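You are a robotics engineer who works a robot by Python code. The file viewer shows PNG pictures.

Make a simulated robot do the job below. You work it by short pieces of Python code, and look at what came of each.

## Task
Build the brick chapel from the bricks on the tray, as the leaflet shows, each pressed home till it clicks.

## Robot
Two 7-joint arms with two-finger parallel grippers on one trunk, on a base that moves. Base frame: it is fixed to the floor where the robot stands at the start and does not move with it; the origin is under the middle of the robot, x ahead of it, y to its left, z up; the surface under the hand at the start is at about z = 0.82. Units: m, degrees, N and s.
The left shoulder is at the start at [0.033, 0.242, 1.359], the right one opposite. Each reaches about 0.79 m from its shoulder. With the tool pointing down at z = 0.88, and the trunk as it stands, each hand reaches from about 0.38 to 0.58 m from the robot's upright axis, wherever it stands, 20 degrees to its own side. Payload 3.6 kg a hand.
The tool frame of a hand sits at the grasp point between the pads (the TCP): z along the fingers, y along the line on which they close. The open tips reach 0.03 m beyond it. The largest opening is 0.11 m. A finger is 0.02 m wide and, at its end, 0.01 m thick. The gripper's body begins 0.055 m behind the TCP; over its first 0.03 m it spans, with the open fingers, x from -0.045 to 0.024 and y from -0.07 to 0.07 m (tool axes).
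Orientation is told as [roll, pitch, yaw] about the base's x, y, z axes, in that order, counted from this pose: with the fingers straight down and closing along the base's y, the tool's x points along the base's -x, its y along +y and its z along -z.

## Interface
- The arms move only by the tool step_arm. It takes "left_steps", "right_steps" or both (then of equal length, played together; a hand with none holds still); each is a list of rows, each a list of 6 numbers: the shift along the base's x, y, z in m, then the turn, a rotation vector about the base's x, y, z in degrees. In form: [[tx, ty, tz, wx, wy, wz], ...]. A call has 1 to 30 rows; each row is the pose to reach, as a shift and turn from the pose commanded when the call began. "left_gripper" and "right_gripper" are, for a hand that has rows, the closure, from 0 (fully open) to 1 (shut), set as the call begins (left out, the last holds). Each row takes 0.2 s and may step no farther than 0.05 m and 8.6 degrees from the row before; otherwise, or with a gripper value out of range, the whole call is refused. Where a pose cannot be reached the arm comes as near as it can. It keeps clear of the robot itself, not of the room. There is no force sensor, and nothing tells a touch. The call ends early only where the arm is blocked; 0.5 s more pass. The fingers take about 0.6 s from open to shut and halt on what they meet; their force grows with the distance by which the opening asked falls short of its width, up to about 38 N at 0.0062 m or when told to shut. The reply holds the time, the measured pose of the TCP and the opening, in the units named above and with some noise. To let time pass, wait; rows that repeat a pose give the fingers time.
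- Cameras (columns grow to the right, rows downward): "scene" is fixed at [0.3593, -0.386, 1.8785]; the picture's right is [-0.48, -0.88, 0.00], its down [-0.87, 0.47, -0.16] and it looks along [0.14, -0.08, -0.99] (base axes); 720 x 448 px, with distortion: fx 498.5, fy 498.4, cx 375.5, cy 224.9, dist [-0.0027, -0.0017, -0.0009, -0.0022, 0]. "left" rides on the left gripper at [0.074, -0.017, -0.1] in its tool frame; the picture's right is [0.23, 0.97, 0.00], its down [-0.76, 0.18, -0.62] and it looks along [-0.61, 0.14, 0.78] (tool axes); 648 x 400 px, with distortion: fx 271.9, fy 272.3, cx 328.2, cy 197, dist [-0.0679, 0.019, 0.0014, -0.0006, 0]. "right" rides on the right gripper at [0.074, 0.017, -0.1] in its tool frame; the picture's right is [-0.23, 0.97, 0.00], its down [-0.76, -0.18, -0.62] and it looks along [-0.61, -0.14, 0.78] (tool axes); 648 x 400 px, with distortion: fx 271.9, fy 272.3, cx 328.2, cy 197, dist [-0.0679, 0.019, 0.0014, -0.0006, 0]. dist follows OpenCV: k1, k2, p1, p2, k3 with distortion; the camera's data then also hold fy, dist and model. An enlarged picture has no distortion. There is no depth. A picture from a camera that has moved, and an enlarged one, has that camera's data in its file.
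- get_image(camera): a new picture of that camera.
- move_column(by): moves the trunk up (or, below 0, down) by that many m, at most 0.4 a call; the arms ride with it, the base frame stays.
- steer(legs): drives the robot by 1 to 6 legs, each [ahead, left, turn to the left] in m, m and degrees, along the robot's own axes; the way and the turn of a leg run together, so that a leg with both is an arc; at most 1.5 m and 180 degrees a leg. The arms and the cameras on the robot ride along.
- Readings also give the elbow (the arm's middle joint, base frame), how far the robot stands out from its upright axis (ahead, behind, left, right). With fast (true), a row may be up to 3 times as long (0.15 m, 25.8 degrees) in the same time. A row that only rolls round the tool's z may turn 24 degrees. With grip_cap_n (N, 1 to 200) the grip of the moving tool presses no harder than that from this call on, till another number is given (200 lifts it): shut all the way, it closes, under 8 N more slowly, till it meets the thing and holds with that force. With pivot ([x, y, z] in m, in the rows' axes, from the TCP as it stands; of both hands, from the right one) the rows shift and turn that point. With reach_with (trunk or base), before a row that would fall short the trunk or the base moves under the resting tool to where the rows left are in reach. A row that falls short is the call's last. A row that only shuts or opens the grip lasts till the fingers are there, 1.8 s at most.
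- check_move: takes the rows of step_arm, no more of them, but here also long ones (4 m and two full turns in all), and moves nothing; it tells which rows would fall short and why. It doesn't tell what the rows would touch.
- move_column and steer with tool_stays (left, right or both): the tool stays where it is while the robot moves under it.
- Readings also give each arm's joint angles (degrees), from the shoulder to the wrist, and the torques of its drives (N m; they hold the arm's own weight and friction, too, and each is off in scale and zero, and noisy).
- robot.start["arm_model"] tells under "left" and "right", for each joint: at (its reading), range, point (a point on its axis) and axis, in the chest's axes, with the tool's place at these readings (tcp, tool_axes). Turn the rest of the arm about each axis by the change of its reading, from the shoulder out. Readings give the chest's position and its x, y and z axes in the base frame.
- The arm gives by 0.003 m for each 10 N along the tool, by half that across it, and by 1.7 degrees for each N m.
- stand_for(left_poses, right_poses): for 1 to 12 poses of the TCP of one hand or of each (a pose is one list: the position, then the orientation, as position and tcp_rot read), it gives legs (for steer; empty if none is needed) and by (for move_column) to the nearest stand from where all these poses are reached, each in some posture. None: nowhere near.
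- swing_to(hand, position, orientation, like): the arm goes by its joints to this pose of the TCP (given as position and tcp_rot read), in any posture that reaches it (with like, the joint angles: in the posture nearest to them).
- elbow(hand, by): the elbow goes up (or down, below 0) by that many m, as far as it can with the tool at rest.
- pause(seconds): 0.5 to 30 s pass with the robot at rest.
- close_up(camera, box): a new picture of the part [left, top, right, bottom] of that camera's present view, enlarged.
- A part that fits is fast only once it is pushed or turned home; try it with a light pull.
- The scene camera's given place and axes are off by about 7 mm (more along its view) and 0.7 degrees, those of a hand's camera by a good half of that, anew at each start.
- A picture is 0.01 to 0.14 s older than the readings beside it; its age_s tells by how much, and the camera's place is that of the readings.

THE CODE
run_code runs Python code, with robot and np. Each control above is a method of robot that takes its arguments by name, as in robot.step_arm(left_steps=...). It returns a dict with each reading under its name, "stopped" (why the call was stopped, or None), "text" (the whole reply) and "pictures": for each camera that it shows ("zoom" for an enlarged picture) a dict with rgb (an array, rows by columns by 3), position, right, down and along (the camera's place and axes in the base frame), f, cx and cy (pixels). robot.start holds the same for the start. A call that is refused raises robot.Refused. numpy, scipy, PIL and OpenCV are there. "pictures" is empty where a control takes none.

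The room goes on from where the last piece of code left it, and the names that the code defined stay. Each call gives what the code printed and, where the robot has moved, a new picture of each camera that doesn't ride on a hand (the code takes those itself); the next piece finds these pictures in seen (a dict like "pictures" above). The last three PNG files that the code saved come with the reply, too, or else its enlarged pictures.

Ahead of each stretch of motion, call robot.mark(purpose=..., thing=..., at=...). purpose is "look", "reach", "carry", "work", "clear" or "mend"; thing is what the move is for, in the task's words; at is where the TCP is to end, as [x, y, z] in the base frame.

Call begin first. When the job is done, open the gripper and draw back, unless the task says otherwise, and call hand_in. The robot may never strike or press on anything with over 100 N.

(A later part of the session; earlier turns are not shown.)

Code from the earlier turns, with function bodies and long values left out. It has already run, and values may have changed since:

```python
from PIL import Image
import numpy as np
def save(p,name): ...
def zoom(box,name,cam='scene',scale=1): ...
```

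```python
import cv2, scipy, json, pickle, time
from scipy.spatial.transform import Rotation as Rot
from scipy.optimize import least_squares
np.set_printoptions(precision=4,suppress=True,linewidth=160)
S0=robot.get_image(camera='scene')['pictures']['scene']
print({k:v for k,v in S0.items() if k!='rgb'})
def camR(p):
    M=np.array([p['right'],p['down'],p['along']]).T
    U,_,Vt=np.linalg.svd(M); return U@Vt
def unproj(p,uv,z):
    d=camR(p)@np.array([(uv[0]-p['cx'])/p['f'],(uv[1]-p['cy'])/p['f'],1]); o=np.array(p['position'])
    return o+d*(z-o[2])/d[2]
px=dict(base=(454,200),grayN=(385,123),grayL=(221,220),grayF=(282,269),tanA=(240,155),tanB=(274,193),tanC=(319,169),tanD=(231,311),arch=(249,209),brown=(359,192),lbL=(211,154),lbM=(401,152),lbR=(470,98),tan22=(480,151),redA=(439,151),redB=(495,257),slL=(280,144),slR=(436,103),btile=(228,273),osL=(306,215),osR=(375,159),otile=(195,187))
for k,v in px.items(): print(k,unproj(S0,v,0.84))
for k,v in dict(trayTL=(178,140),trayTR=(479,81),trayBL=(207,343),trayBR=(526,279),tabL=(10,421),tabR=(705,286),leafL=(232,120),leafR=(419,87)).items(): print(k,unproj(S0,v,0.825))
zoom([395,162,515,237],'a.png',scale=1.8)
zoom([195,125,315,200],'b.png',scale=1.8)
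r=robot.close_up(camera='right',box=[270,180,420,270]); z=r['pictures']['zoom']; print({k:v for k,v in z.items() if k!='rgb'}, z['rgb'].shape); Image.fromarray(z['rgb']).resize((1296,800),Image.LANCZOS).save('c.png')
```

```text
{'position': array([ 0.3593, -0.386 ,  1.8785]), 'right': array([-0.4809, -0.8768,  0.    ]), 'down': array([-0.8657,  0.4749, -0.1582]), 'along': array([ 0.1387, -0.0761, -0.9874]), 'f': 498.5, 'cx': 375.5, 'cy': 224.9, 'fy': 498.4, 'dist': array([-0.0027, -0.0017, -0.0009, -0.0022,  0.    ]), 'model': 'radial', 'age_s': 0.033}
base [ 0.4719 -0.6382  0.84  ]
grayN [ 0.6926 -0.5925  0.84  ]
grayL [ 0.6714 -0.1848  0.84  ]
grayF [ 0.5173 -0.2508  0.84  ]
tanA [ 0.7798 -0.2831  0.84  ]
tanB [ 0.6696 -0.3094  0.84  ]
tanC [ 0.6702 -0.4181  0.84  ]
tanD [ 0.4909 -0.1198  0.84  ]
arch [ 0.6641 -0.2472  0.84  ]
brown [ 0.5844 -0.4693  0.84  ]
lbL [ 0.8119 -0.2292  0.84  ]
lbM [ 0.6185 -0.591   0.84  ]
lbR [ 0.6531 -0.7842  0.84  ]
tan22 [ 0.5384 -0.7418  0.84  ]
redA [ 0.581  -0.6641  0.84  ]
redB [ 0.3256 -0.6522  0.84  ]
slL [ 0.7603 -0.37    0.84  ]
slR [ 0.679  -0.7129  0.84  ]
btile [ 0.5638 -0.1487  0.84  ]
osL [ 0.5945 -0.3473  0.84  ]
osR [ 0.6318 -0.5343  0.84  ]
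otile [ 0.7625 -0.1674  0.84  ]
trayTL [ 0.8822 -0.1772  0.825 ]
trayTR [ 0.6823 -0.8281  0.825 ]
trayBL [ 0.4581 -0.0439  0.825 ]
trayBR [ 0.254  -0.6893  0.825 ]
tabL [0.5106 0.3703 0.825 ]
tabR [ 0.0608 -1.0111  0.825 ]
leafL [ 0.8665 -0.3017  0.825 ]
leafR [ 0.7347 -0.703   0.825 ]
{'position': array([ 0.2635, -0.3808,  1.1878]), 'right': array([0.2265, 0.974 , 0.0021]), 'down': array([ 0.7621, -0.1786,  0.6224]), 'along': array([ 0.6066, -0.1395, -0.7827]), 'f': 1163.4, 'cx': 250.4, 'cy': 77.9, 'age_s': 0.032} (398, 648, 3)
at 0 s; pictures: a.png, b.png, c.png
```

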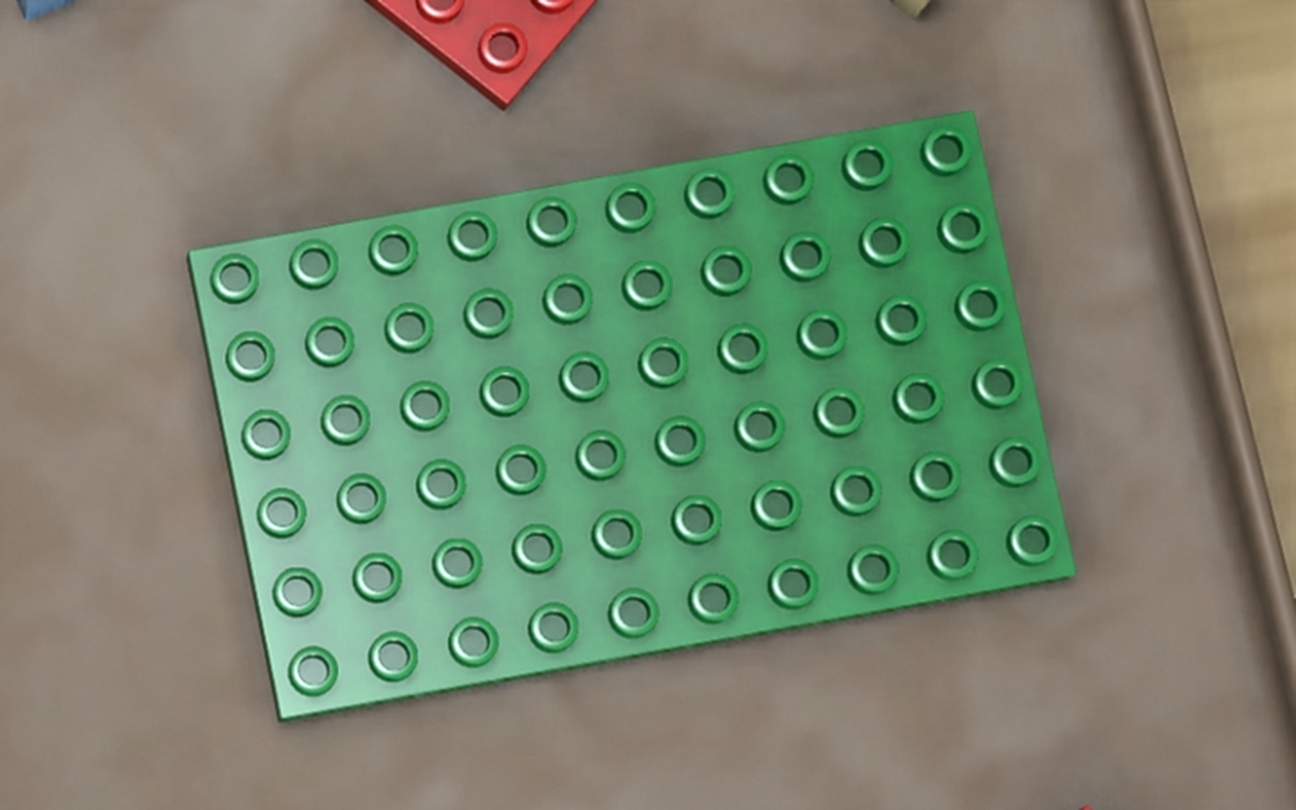

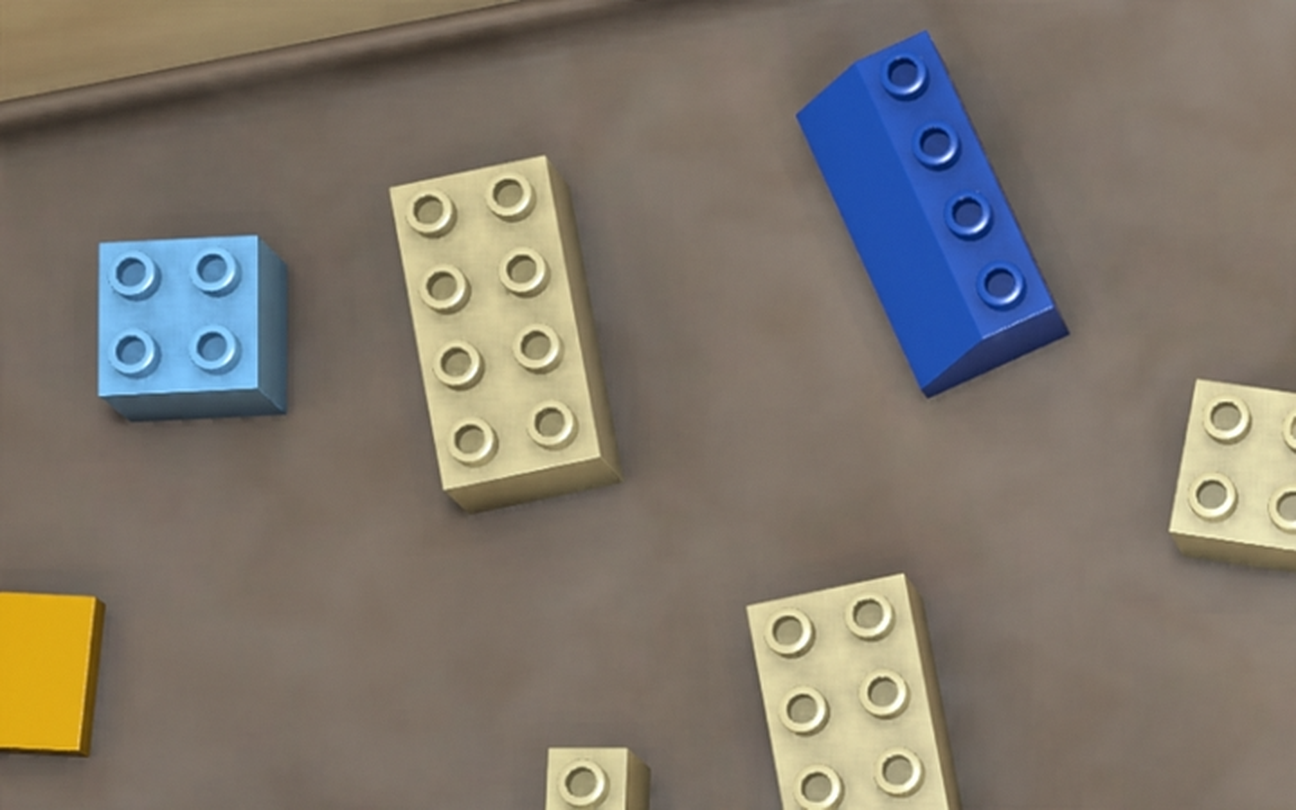

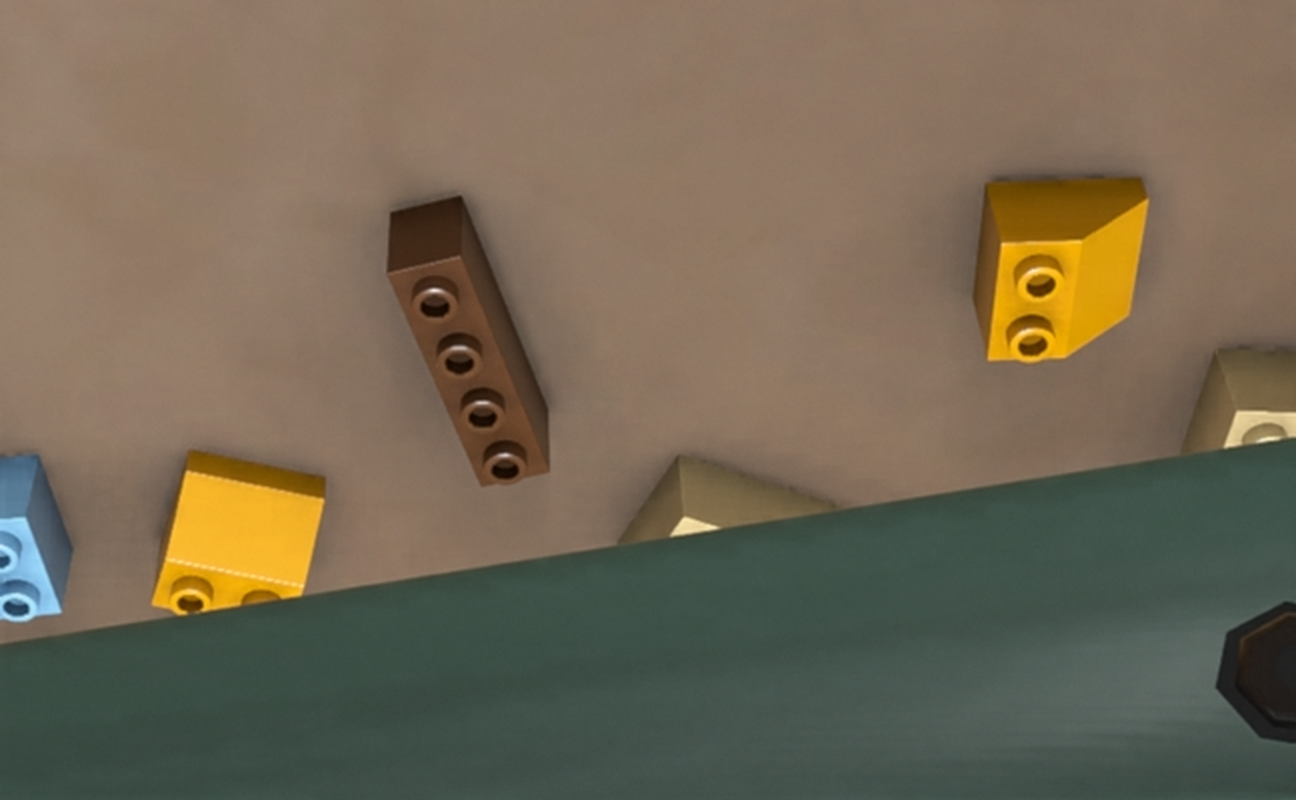

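```python
src = r'''
import numpy as np, cv2
from scipy.spatial.transform import Rotation as Rot
from scipy.optimize import least_squares
from scipy.ndimage import map_coordinates, gaussian_filter
from PIL import Image
G=dict(P=0.016,H=0.0192,HP=0.0064,rs=0.0048,ri=0.0030,hs=0.0036,gap=0.0001,lip=0.0036)
def T_(R=np.eye(3),t=(0,0,0)):
    T=np.eye(4); T[:3,:3]=R; T[:3,3]=t; return T
def Rz(deg): return Rot.from_euler('z',deg,degrees=True).as_matrix()
def pose4(x,y,z,yaw): return T_(Rz(yaw),(x,y,z))
def d6(v): return T_(Rot.from_rotvec(v[3:6]).as_matrix(),v[:3])
def v6(T): return np.r_[T[:3,3],Rot.from_matrix(T[:3,:3]).as_rotvec()]
def inv(T): return np.linalg.inv(T)
def xf(T,P): return np.asarray(P)@T[:3,:3].T+T[:3,3]
def yaw_of(T): return np.degrees(np.arctan2(T[1,0],T[0,0]))
def show(T):
    return '[%.4f %.4f %.4f | r %.2f p %.2f y %.2f]'%(*T[:3,3],*Rot.from_matrix(T[:3,:3]).as_euler('xyz',degrees=True))
def camT(p):
    M=np.array([p['right'],p['down'],p['along']]).T
    U,_,Vt=np.linalg.svd(M); return T_(U@Vt,p['position'])
def proj(p,Pc):
    x=Pc[...,0]/Pc[...,2]; y=Pc[...,1]/Pc[...,2]
    if 'dist' in p and p['dist'] is not None:
        k1,k2,p1,p2,k3=p['dist']; r2=x*x+y*y; s=1+k1*r2+k2*r2*r2+k3*r2**3
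        x,y=x*s+2*p1*x*y+p2*(r2+2*x*x),y*s+p1*(r2+2*y*y)+2*p2*x*y
    return np.stack([p['f']*x+p['cx'],p.get('fy',p['f'])*y+p['cy']],-1)
# kinds: (nx,ny,height key,studs?,slope?) ; slope falls toward local -y, studs on +y row
KIND=dict(base=(10,6,'HP',1,0),b24=(4,2,'H',1,0),b22=(2,2,'H',1,0),b14=(4,1,'H',1,0),arch=(4,1,'H',1,0),p44=(4,4,'HP',1,0),
          s24=(4,2,'H',1,1),s22=(2,2,'H',1,1),t24=(4,2,'HP',0,0),t22=(2,2,'HP',0,0))
def geom(kind,g=None):
    g=g or G
    nx,ny,hk,st,sl=KIND[kind]; P=g['P']; h=g[hk]; a=nx*P/2-g['gap']; b=ny*P/2-g['gap']
    prof=[(-b,0),(b,0),(b,h),(0,h),(-b,g['lip'])] if sl else [(-b,0),(b,0),(b,h),(-b,h)]
    n=len(prof)
    V=np.array([(-a,y,z) for y,z in prof]+[(a,y,z) for y,z in prof])
    faces=[list(range(n)),list(range(n,2*n))]+[[i,(i+1)%n,n+(i+1)%n,n+i] for i in range(n)]
    c=V.mean(0); N=[];D=[]
    for f in faces:
        nn=np.cross(V[f[1]]-V[f[0]],V[f[2]]-V[f[1]]); nn/=np.linalg.norm(nn)
        if nn@(V[f[0]]-c)<0: nn=-nn
        N.append(nn); D.append(nn@V[f[0]])
    E={}
    for k,f in enumerate(faces):
        for i in range(len(f)):
            E.setdefault(tuple(sorted((f[i],f[(i+1)%len(f)]))),[]).append(k)
    S=[]
    if st:
        for i in range(nx):
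            for j in range(ny):
                if sl and j==0: continue
                S.append(((i-(nx-1)/2)*P,(j-(ny-1)/2)*P,h))
    return dict(V=V,N=np.array(N),D=np.array(D),E=E,S=np.array(S).reshape(-1,3),h=h,a=a,b=b,faces=faces)
def hit_convex(o,P,N,D,eps=2e-4):
    # does the segment o->P pass through the (shrunk) convex body
    d=P-o; den=d@N.T; num=(D-eps)-o@N.T
    with np.errstate(divide='ignore',invalid='ignore'): t=num/den
    t0=np.where(den<0,t,-np.inf).max(1); t1=np.where(den>0,t,np.inf).min(1)
    return (np.maximum(t0,0)<np.minimum(t1,1))
def hit_studs(o,P,S,r,hs,skip=None):
    if len(S)==0: return np.zeros(len(P),bool)
    d=P-o; z0=S[0,2]+1e-4; z1=S[0,2]+hs
    with np.errstate(divide='ignore',invalid='ignore'):
        ta=(z1-o[2])/d[:,2]; tb=(z0-o[2])/d[:,2]
    t0=np.maximum(np.minimum(ta,tb),0); t1=np.minimum(np.maximum(ta,tb),1)
    ok=t0<t1-1e-6
    oc=o[None,:2]-S[:,:2]
    ts=-(d[:,:2]@oc.T)/((d[:,:2]**2).sum(1)[:,None]+1e-12)
    ts=np.clip(ts,t0[:,None],np.maximum(t1,t0)[:,None])
    q=oc[None]+ts[...,None]*d[:,None,:2]
    hit=((q**2).sum(-1)<r*r)&ok[:,None]
    if skip is not None:
        m=skip>=0; hit[np.where(m)[0],skip[m]]=False
    return hit.any(1)
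def box_body(lo,hi):
    return np.vstack([np.eye(3),-np.eye(3)]),np.r_[hi,-np.array(lo)]
def samples(kind,o,g=None,step=0.001,studs=True,bottom=True):
    # o: camera in part frame. returns list of descriptors
    g=g or G; m=geom(kind,g); front=(m['N']@o-m['D'])
    cosv=front/np.linalg.norm(o)
    out=[]
    for ei,((i,j),fs) in enumerate(m['E'].items()):
        if not (front[fs]>0).any(): continue
        A,B=m['V'][i],m['V'][j]; L=np.linalg.norm(B-A)
        isb=A[2]<1e-6 and B[2]<1e-6
        if isb and not bottom: continue
        n=int((L-0.002)/step)+1
        if L<0.003: continue
        for s in np.linspace(0.001/L,1-0.001/L,max(n,2)):
            if kind=='arch' and isb and abs((A+s*(B-A))[0])<0.0175: continue
            out.append((0,i,j,s,1 if isb else 0))
    if studs:
        for k in range(len(m['S'])):
            v=o[:2]-m['S'][k,:2]; az=np.arctan2(v[1],v[0])
            for th in np.arange(0,2*np.pi,2*np.pi/20):
                out.append((1,k,0,az+th,2))
                out.append((2,k,0,az+th,3))
    return np.array(out)
def pts(kind,desc,g=None):
    g=g or G; m=geom(kind,g); P=np.zeros((len(desc),3)); Tn=np.zeros((len(desc),3))
    e=desc[:,0]==0; i=desc[e,1].astype(int); j=desc[e,2].astype(int); s=desc[e,3:4]
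    P[e]=m['V'][i]*(1-s)+m['V'][j]*s; d=m['V'][j]-m['V'][i]; Tn[e]=d/np.linalg.norm(d,axis=1,keepdims=True)
    c=~e
    if c.any():
        k=desc[c,1].astype(int); th=desc[c,3]; r=np.where(desc[c,0]==1,g['rs'],g['ri'])
        P[c]=m['S'][k]+np.c_[r*np.cos(th),r*np.sin(th),np.full(len(k),g['hs'])]; Tn[c]=np.c_[-np.sin(th),np.cos(th),0*th]
    return P,Tn
def prep(p):
    if 'F' not in p:
        im=p['rgb'].astype(np.float32); im=np.sqrt(im+8)*16
        p['F']=np.stack([gaussian_filter(im[...,c],0.8) for c in range(3)],-1)
    return p['F']
def visible(kind,desc,Tcp,occ,g=None):
    # Tcp: part in camera frame; occ: list of (kind or (N,D), T in camera frame)
    g=g or G; P,Tn=pts(kind,desc,g); m=geom(kind,g); o=inv(Tcp)[:3,3]
    skip=np.where(desc[:,0]>0,desc[:,1],-1).astype(int)
    vis=~hit_studs(o,P,m['S'],g['rs']+0.0005,g['hs']+0.0004,skip)
    Pc=xf(Tcp,P)
    for k,T in occ:
        Ti=inv(T); oo=Ti[:3,3]; PP=xf(Ti,Pc)
        if isinstance(k,str):
            mm=geom(k,g); vis&=~hit_convex(oo,PP,mm['N'],mm['D'],eps=-3e-4)
            vis&=~hit_studs(oo,PP,mm['S'],g['rs']+0.0005,g['hs']+0.0004)
        else: vis&=~hit_convex(oo,PP,k[0],k[1],eps=0)
    return vis&(Pc[:,2]>0.02)
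def measure(p,kind,Tcp,occ=(),R=6,g=None,studs=True,bottom=True,step=0.001,thr=2.0,mask=None):
    g=g or G; F=prep(p); o=inv(Tcp)[:3,3]
    desc=samples(kind,o,g,step,studs,bottom); desc=desc[visible(kind,desc,Tcp,occ,g)]
    if len(desc)==0: return None
    P,Tn=pts(kind,desc,g); uv=proj(p,xf(Tcp,P)); t=proj(p,xf(Tcp,P+Tn*1e-4))-uv
    tl=np.linalg.norm(t,axis=1,keepdims=True); t/=tl; n=np.c_[-t[:,1],t[:,0]]
    h,w=F.shape[:2]; M=R+3
    ok=(uv[:,0]>M)&(uv[:,0]<w-M)&(uv[:,1]>M)&(uv[:,1]<h-M)
    if mask is not None: ok&=mask(xf(Tcp,P))
    desc,uv,t,n,tl=desc[ok],uv[ok],t[ok],n[ok],tl[ok]
    if len(desc)==0: return None
    ds=0.5 if R<=12 else 1.0
    s=np.arange(-R-1,R+1.01,ds); wid=np.clip(tl[:,0]*np.where(desc[:,0]==0,5,3),0.7,6)
    prof=0
    for a in (-1,-0.5,0,0.5,1):
        q=uv[:,None]+s[None,:,None]*n[:,None]+(a*wid[:,None]*t)[:,None]
        prof=prof+np.stack([map_coordinates(F[...,c],[q[...,1],q[...,0]],order=1,mode='nearest') for c in range(3)],-1)/5
    gr=np.linalg.norm(np.gradient(prof,ds,axis=1),axis=-1)
    pk=np.zeros_like(gr,bool); pk[:,1:-1]=(gr[:,1:-1]>=gr[:,:-2])&(gr[:,1:-1]>gr[:,2:])
    sc=np.where(pk,gr*np.exp(-0.5*(s/(0.7*R))**2),0); k=sc.argmax(1); ii=np.arange(len(k))
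    good=(sc[ii,k]>0)&(gr[ii,k]>thr); k=np.clip(k,1,len(s)-2)
    a,b,c=gr[ii,k-1],gr[ii,k],gr[ii,k+1]; off=s[k]+ds*np.clip(0.5*(a-c)/(a-2*b+c-1e-9),-1,1)
    if good.sum()==0: return None
    return dict(desc=desc[good],uv=(uv+off[:,None]*n)[good],n=n[good],g=b[good],kind=kind,p=p,ntot=len(good),P=pts(kind,desc[good],g)[0])
WT=np.array([1,0.5,0.6,0.5])
def resid(m,Tcp,g=None):
    P=m['P'] if g is None else pts(m['kind'],m['desc'],g)[0]
    return ((proj(m['p'],xf(Tcp,P))-m['uv'])*m['n']).sum(1)
def wts(m): return WT[m['desc'][:,4].astype(int)]*np.clip(m['g']/6,0.4,1)
def draw(p,items,name=None,occ=(),scale=2,g=None,crop=None):
    im=cv2.resize(p['rgb'],None,fx=scale,fy=scale,interpolation=cv2.INTER_CUBIC).copy()
    cols=[(255,0,255),(0,255,255),(255,255,0),(255,255,255)]
    for ci,(kind,Tcp) in enumerate(items):
        o=inv(Tcp)[:3,3]; desc=samples(kind,o,g,0.001)
        oc=[x for k,x in enumerate(items) if k!=ci]+list(occ)
        desc=desc[visible(kind,desc,Tcp,oc,g)]
        if len(desc)==0: continue
        uv=(proj(p,xf(Tcp,pts(kind,desc,g)[0]))+0.5)*scale-0.5
        for u in uv:
            if abs(u).max()<5000: cv2.circle(im,(int(round(u[0]*16)),int(round(u[1]*16))),18,cols[ci%4],-1,cv2.LINE_AA,4)
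    if crop is not None: im=im[crop[1]*scale:crop[3]*scale,crop[0]*scale:crop[2]*scale]
    if name: Image.fromarray(im).save(name)
    return im
'''
open('vis.py','w').write(src); exec(src)
kinds=dict(base='base',grayN='b24',grayL='b24',grayF='b24',tanA='b24',tanB='b24',tanC='b24',tanD='b24',arch='arch',brown='b14',lbL='b22',lbM='b22',lbR='b22',tan22='b22',redA='p44',redB='p44',slL='s24',slR='s24',btile='t24',osL='s22',osR='s22',otile='t22')
ZS={}
for k,(u,v) in px.items():
    ZS[k]=robot.close_up(camera='scene',box=[u-60,v-37.5,u+60,v+37.5])['pictures']['zoom']
# montage
ims=[]
for k in px:
    im=ZS[k]['rgb'][225-125:225+125,360-125:360+125].copy(); cv2.putText(im,k,(3,15),0,0.5,(255,255,255),1); ims.append(im)
ims+= [np.zeros_like(ims[0])]*2
Image.fromarray(np.vstack([np.hstack(ims[i*6:i*6+6]) for i in range(4)])).save('a.png')
print({k:v for k,v in ZS['base'].items() if k!='rgb'})
```

```text
{'position': array([ 0.3593, -0.386 ,  1.8785]), 'right': array([-0.4809, -0.8768,  0.    ]), 'down': array([-0.8657,  0.4749, -0.1582]), 'along': array([ 0.1387, -0.0761, -0.9874]), 'f': 2984.1, 'cx': -110.9, 'cy': 374.0, 'age_s': 0.033}
at 0 s; pictures: a.png
```

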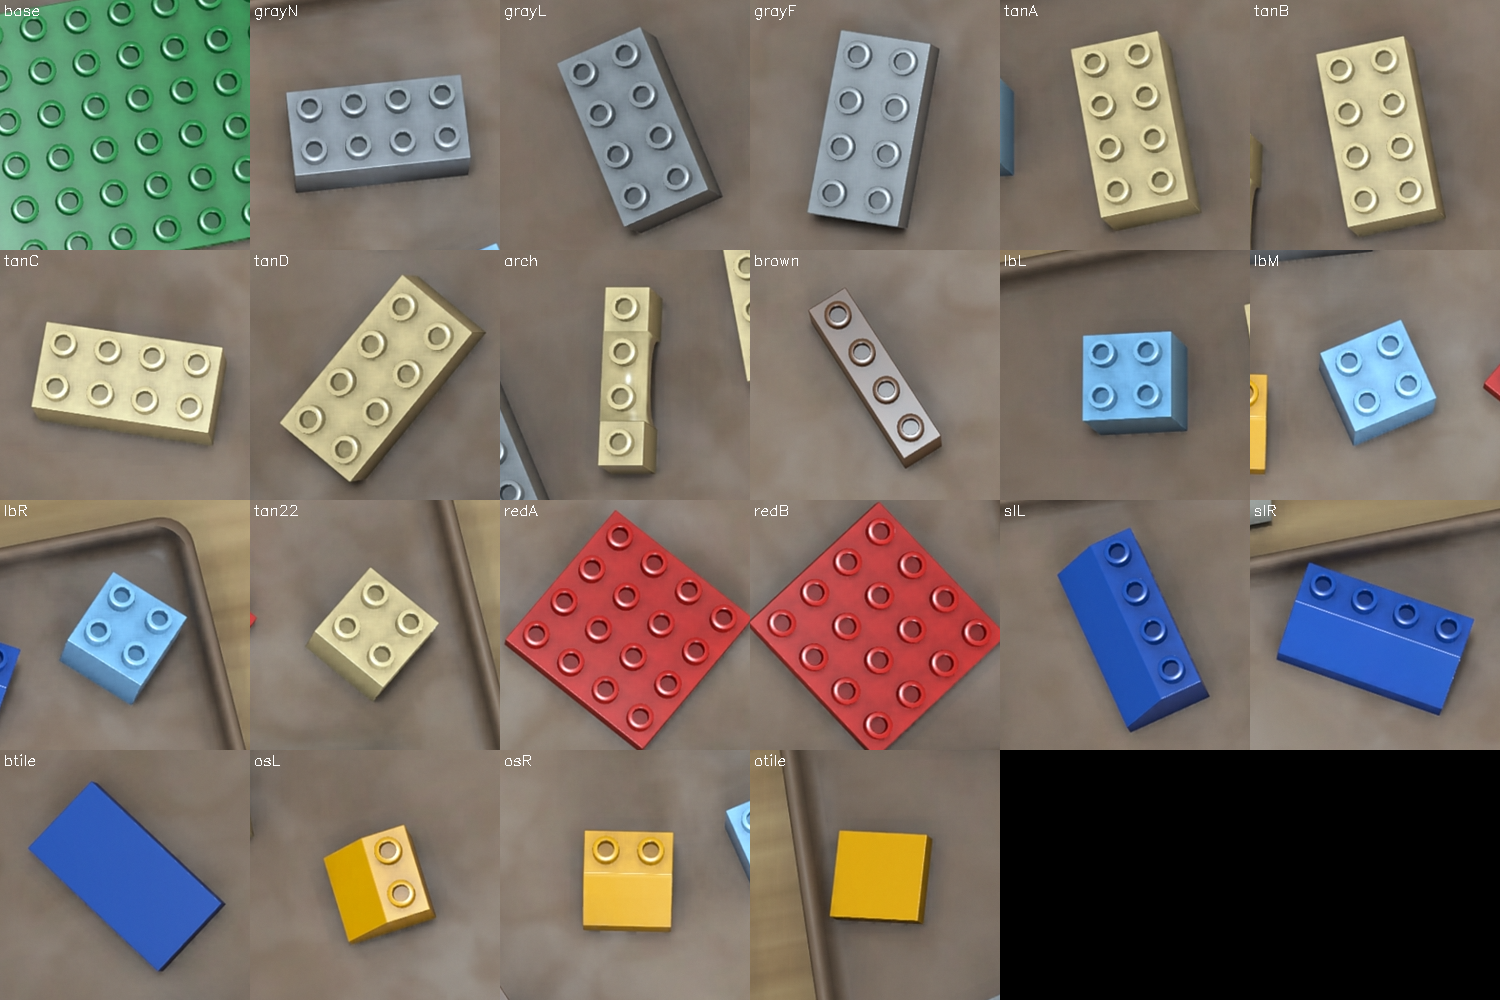

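```python
P=0.016
# two montage points along local +x, and their local (x,y) in pitches
ini=dict(grayN=((310,107),(442,94),(-1.5,.5),(1.5,.5)),grayL=((625,54),(676,177),(-1.5,.5),(1.5,.5)),grayF=((902,61),(878,200),(-1.5,.5),(1.5,.5)),
tanA=((1137,53),(1161,181),(-1.5,.5),(1.5,.5)),tanB=((1384,59),(1408,190),(-1.5,.5),(1.5,.5)),tanC=((62,343),(196,362),(-1.5,.5),(1.5,.5)),
tanD=((308,419),(401,306),(-1.5,.5),(1.5,.5)),arch=((624,306),(619,442),(-1.5,0),(1.5,0)),brown=((838,314),(910,427),(-1.5,0),(1.5,0)),
lbL=((1101,352),(1146,395),(-.5,.5),(.5,-.5)),lbM=((1348,361),(1408,384),(-.5,.5),(.5,-.5)),lbR=((121,596),(136,654),(-.5,.5),(.5,-.5)),
tan22=((375,594),(381,655),(-.5,.5),(.5,-.5)),redA=((619,535),(640,716),(-1.5,1.5),(1.5,-1.5)),redB=((880,530),(878,724),(-1.5,1.5),(1.5,-1.5)),
slL=((1117,553),(1171,669),(-1.5,.5),(1.5,.5)),slR=((1323,585),(1448,629),(-1.5,.5),(1.5,.5)),osL=((388,850),(401,893),(-.5,.5),(.5,.5)),osR=((605,849),(651,850),(-.5,.5),(.5,.5)),
btile=((92,781),(159,970),(-2,1),(2,-1)),otile=((839,830),(920,920),(-1,1),(1,-1)))
def from2(A,B,a,b,z):
    a=np.array(a)*P;b=np.array(b)*P
    yaw=np.degrees(np.arctan2(*(B-A)[[1,0]])-np.arctan2(*(b-a)[[1,0]]))
    c=(A+B)[:2]/2-(Rz(yaw)[:2,:2]@((a+b)/2)); return np.array([c[0],c[1],z,(yaw+180)%360-180]),np.linalg.norm(B-A)/np.linalg.norm(b-a)
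ZT=0.825
W0={}
for k,(A,B,a,b) in ini.items():
    m=geom(kinds[k]); z=ZT+m['h']+(G['hs'] if len(m['S']) else 0)
    f=lambda q:unproj(ZS[k],(q[0]%250+235,q[1]%250+100),z)
    W0[k],s=from2(f(A),f(B),a,b,ZT); print(k,W0[k],round(s,3))
Zb=robot.close_up(camera='scene',box=[395,162,515,237])['pictures']['zoom']; ZS['base']=Zb
z=ZT+0.01
W0['base'],s=from2(unproj(Zb,(234/1.8,277/1.8),z),unproj(Zb,(1030/1.8,540/1.8),z),(-4.5,2.5),(4.5,-2.5),ZT); print(W0['base'],s)
```

```text
grayN [   0.6905   -0.5928    0.825  -112.8522] 1.001
grayL [  0.6681  -0.1881   0.825  175.7747] 1.0
grayF [  0.5166  -0.2493   0.825  143.0534] 1.005
tanA [  0.777   -0.2855   0.825  163.8009] 1.011
tanB [  0.666   -0.3092   0.825  163.119 ] 1.006
tanC [   0.6679   -0.4183    0.825  -127.0537] 1.007
tanD [  0.4894  -0.1212   0.825  -66.9742] 1.005
arch [  0.6625  -0.2479   0.825  151.491 ] 1.011
brown [   0.5843   -0.4693    0.825  -176.633 ] 1.005
lbL [   0.8086   -0.2307    0.825  -117.026 ] 1.027
lbM [  0.6169  -0.5911   0.825  -95.4932] 1.018
lbR [   0.6502   -0.783     0.825  -151.6292] 1.011
tan22 [   0.5366   -0.7408    0.825  -160.2318] 1.005
redA [   0.5812   -0.6673    0.825  -158.5239] 1.008
redB [   0.3237   -0.6548    0.825  -166.524 ] 1.007
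slL [  0.7588  -0.3708   0.825  176.7371] 1.0
slR [   0.6755   -0.7115    0.825  -139.2596] 1.006
osL [  0.592   -0.3465   0.825  168.9209] 1.004
osR [   0.6306   -0.5348    0.825  -120.036 ] 1.027
btile [   0.5652   -0.1472    0.825  -160.2721] 0.991
otile [   0.7644   -0.1678    0.825  -120.6766] 1.001
[   0.4734   -0.6388    0.825  -108.4786] 1.003926154554161
at 0 s; pictures: 043_zoom.png
```

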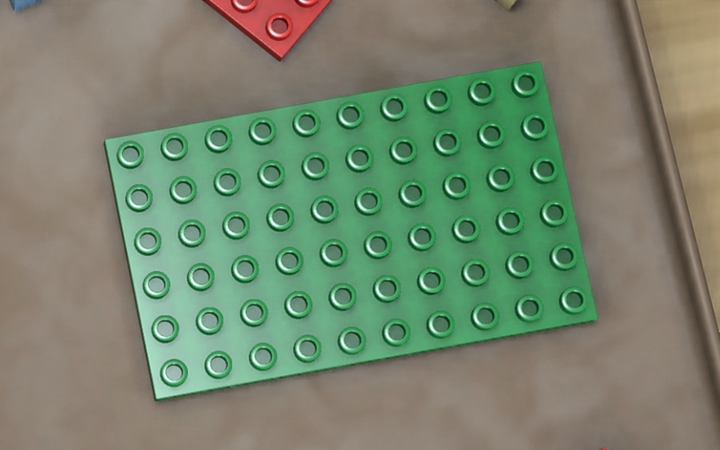

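```python
Ts=camT(ZS['base']); Tsi=inv(Ts)
names=list(kinds)
W={k:W0[k].copy() for k in names}
def fit_scene(W,Rs=(6,4,3),dims=False):
    for R in Rs:
        ms={k:measure(ZS[k],kinds[k],Tsi@pose4(*W[k]),R=R) for k in names}
        gk=['H','HP','rs','ri','hs','gap','lip'] if dims else []
        def un(x):
            g=dict(G); g.update({kk:x[3*len(names)+1+i] for i,kk in enumerate(gk)})
            return {k:np.array([x[3*i],x[3*i+1],x[3*len(names)],x[3*i+2]]) for i,k in enumerate(names)},g
        def f(x):
            w,g=un(x); return np.concatenate([resid(ms[k],Tsi@pose4(*w[k]),g if dims else None)*wts(ms[k]) for k in names])
        x0=np.r_[np.concatenate([W[k][[0,1,3]] for k in names]),W['base'][2],[G[kk] for kk in gk]]
        s=least_squares(f,x0,loss='cauchy',f_scale=0.5,x_scale=np.r_[np.tile([1e-3,1e-3,1],len(names)),1e-3,[1e-3]*len(gk)],max_nfev=12)
        W,g=un(s.x); print(R,np.median(abs(s.fun)),W['base'][2],g)
        if dims: G.update(g)
    return W
t0=time.time()
W=fit_scene(W,(6,4)); W=fit_scene(W,(3,2.5),True); print(time.time()-t0)
ims=[draw(ZS[k],[(kinds[k],Tsi@pose4(*W[k]))],crop=(235,100,485,350)) for k in ['grayL','tanA','redA','slL','osL','otile']]
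Image.fromarray(np.vstack([np.hstack(ims[:3]),np.hstack(ims[3:])])).save('a.png')
```

```text
6 0.4125960740227493 0.8256925412250744 {'P': 0.016, 'H': 0.0192, 'HP': 0.0064, 'rs': 0.0048, 'ri': 0.003, 'hs': 0.0036, 'gap': 0.0001, 'lip': 0.0036}
4 0.30120493021096706 0.8262131004110469 {'P': 0.016, 'H': 0.0192, 'HP': 0.0064, 'rs': 0.0048, 'ri': 0.003, 'hs': 0.0036, 'gap': 0.0001, 'lip': 0.0036}
3 0.16601672522764443 0.8319584035774402 {'P': 0.016, 'H': np.float64(0.018687248546950194), 'HP': np.float64(0.005832801955430015), 'rs': np.float64(0.004473941977830378), 'ri': np.float64(0.003025575678088438), 'hs': np.float64(0.003829191429795271), 'gap': np.float64(0.0002591624009662803), 'lip': np.float64(0.006040383046957697)}
2.5 0.15036895126512745 0.8323226174423427 {'P': 0.016, 'H': np.float64(0.018698087421076783), 'HP': np.float64(0.005882092170253164), 'rs': np.float64(0.004426841504459482), 'ri': np.float64(0.0030271077813879186), 'hs': np.float64(0.0037871404024929015), 'gap': np.float64(0.0002688836431941575), 'lip': np.float64(0.0066681565994324106)}
34.78308939933777
at 0 s; pictures: a.png
```

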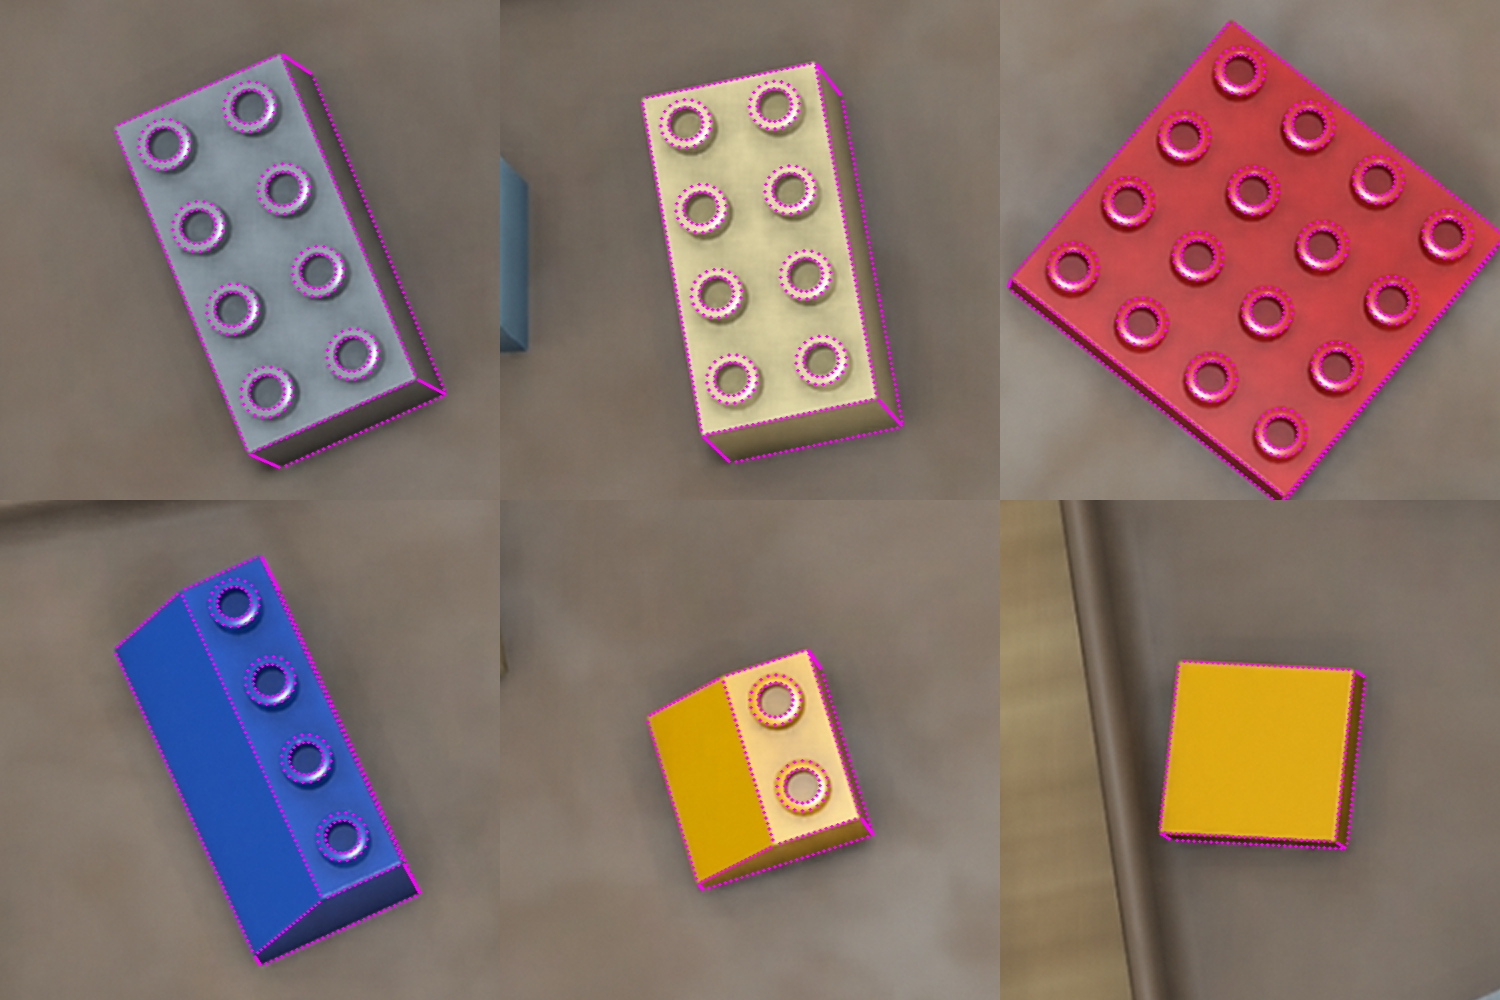

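```python
G.update(H=0.0192,HP=0.0064,lip=0.0064,hs=0.0040,rs=0.0044,ri=0.003,gap=0.00025)
src2=r'''
_geom0=geom; _gc={}
def geom(kind,g=None):
    g=g or G; key=(kind,)+tuple(g.values())
    if key not in _gc:
        if len(_gc)>3000: _gc.clear()
        _gc[key]=_geom0(kind,g)
    return _gc[key]
'''
exec(src2)
for k in names: print(k,W[k])
def tcpT(r,h):
    R=Rot.from_euler('xyz',r[h+'_tcp_rot'],degrees=True).as_matrix()@np.diag([-1.,1,-1])
    return T_(R,r[h+'_position'])
FULL={}
for h in ('left','right'):
    r=robot.get_image(camera=h); FULL[h]=r['pictures'][h]; print(r.keys()); 
    print(h, inv(tcpT(robot.start,h))@camT(FULL[h]))
    items=[(kinds[k],inv(camT(FULL[h]))@pose4(*W[k])) for k in names]
    draw(FULL[h],items,h+'.png',scale=2)
```

```text
base [   0.4726   -0.6376    0.8323 -108.4004]
grayN [   0.6885   -0.5914    0.8323 -112.6038]
grayL [  0.6663  -0.1894   0.8323 175.8645]
grayF [  0.5156  -0.2501   0.8323 142.5425]
tanA [  0.7747  -0.2861   0.8323 163.5815]
tanB [  0.6642  -0.3097   0.8323 163.3978]
tanC [   0.6658   -0.4182    0.8323 -127.3325]
tanD [  0.4884  -0.123    0.8323 -67.0351]
arch [  0.6607  -0.2486   0.8323 151.2549]
brown [   0.5831   -0.4687    0.8323 -176.5123]
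lbL [   0.806    -0.2318    0.8323 -115.9698]
lbM [  0.6153  -0.5899   0.8323 -95.6688]
lbR [   0.6486   -0.7805    0.8323 -152.1185]
tan22 [   0.5356   -0.7387    0.8323 -159.6508]
redA [   0.5798   -0.6655    0.8323 -158.657 ]
redB [   0.3236   -0.6532    0.8323 -166.5943]
slL [  0.7567  -0.371    0.8323 176.623 ]
slR [   0.6739   -0.7097    0.8323 -138.8146]
btile [   0.5639   -0.1483    0.8323 -160.731 ]
osL [  0.5906  -0.3466   0.8323 169.4816]
osR [   0.6289   -0.5338    0.8323 -120.0468]
otile [   0.762    -0.1687    0.8323 -121.6959]
dict_keys(['stopped', 'text', 'taken', 'pictures'])
left [[ 0.2278 -0.7624 -0.6057  0.0727]
 [ 0.9737  0.1783  0.1419 -0.018 ]
 [-0.0002 -0.622   0.783  -0.1   ]
 [ 0.      0.      0.      1.    ]]
dict_keys(['stopped', 'text', 'taken', 'pictures'])
right [[-0.2249 -0.7635 -0.6055  0.0744]
 [ 0.9744 -0.1772 -0.1384  0.0178]
 [-0.0017 -0.6211  0.7838 -0.1005]
 [ 0.      0.      0.      1.    ]]
at 0 s; pictures: left.png, right.png
```

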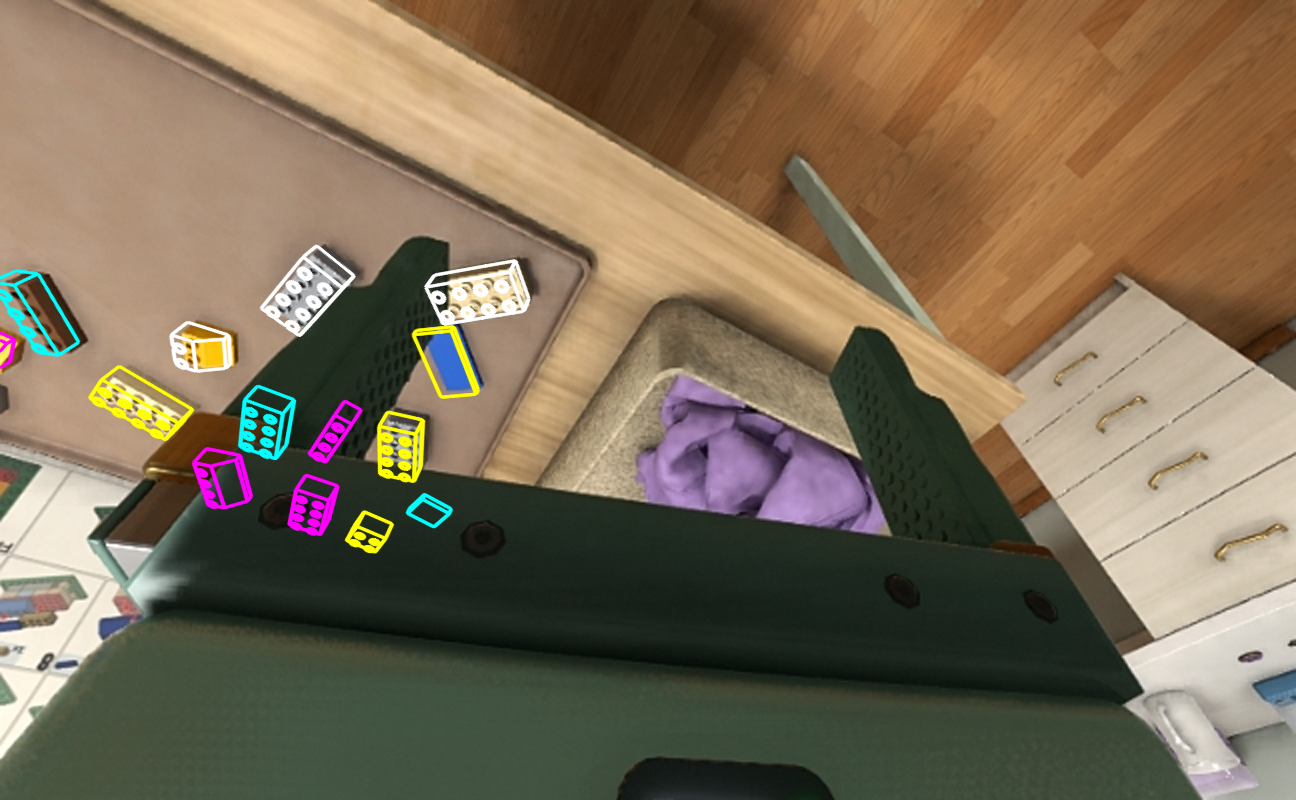

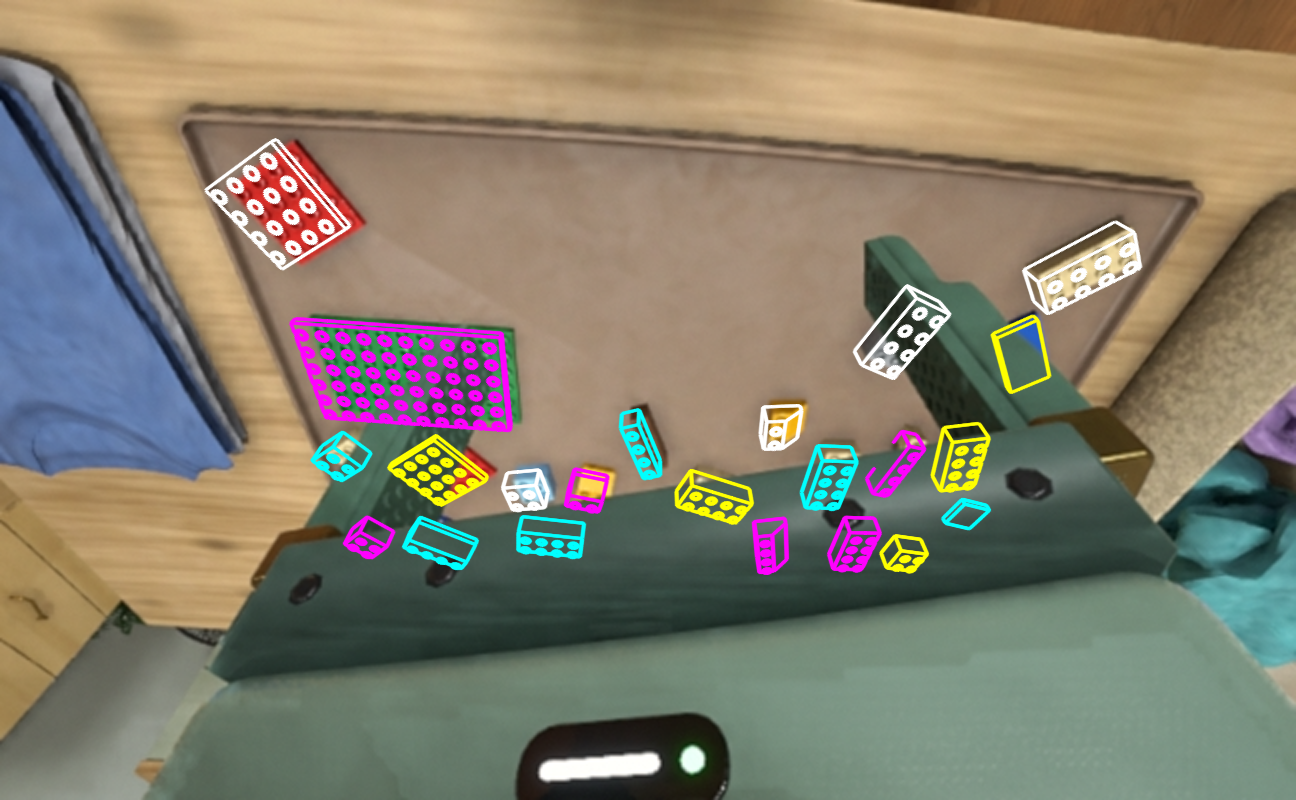

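```python
def cu(h,box):
    return robot.close_up(camera=h,box=list(map(float,box)))['pictures']['zoom']
FZ={}
FZ['r1']=cu('right',[165,150,273,217]); FZ['r2']=cu('right',[405,105,513,172])
FZ['l1']=cu('left',[150,108,258,175]); FZ['l2']=cu('left',[390,150,498,217])
def up(p,s=2): return cv2.resize(p['rgb'],None,fx=s,fy=s,interpolation=cv2.INTER_CUBIC)
def gam(im,g=0.6): return (255*(im/255.)**g).astype(np.uint8)
def pad(im,h,w):
    o=np.zeros((h,w,3),np.uint8); o[:min(h,im.shape[0]),:min(w,im.shape[1])]=im[:h,:w]; return o
for k,v in FZ.items(): print(k,v['rgb'].shape,v['f'],v['cx'],v['cy'],v['position'])
Image.fromarray(gam(np.vstack([np.hstack([pad(FZ[a]['rgb'],400,648) for a in row]) for row in (('r1','r2'),('l1','l2'))]))).save('a.png')
Image.fromarray(gam(up(cu('right',[110,90,590,300])))).save('b.png')
zoom([330,270,450,345],'c.png',scale=1.8)
```

```text
r1 (398, 648, 3) 1575.0 968.4 280.0 [ 0.2635 -0.3808  1.1878]
r2 (398, 648, 3) 1535.1 -436.3 539.6 [ 0.2635 -0.3808  1.1878]
l1 (398, 648, 3) 1544.5 1047.3 523.2 [ 0.275  -0.0376  1.2001]
l2 (398, 648, 3) 1562.9 -356.6 279.6 [ 0.275  -0.0376  1.2001]
at 0 s; pictures: a.png, b.png, c.png
```

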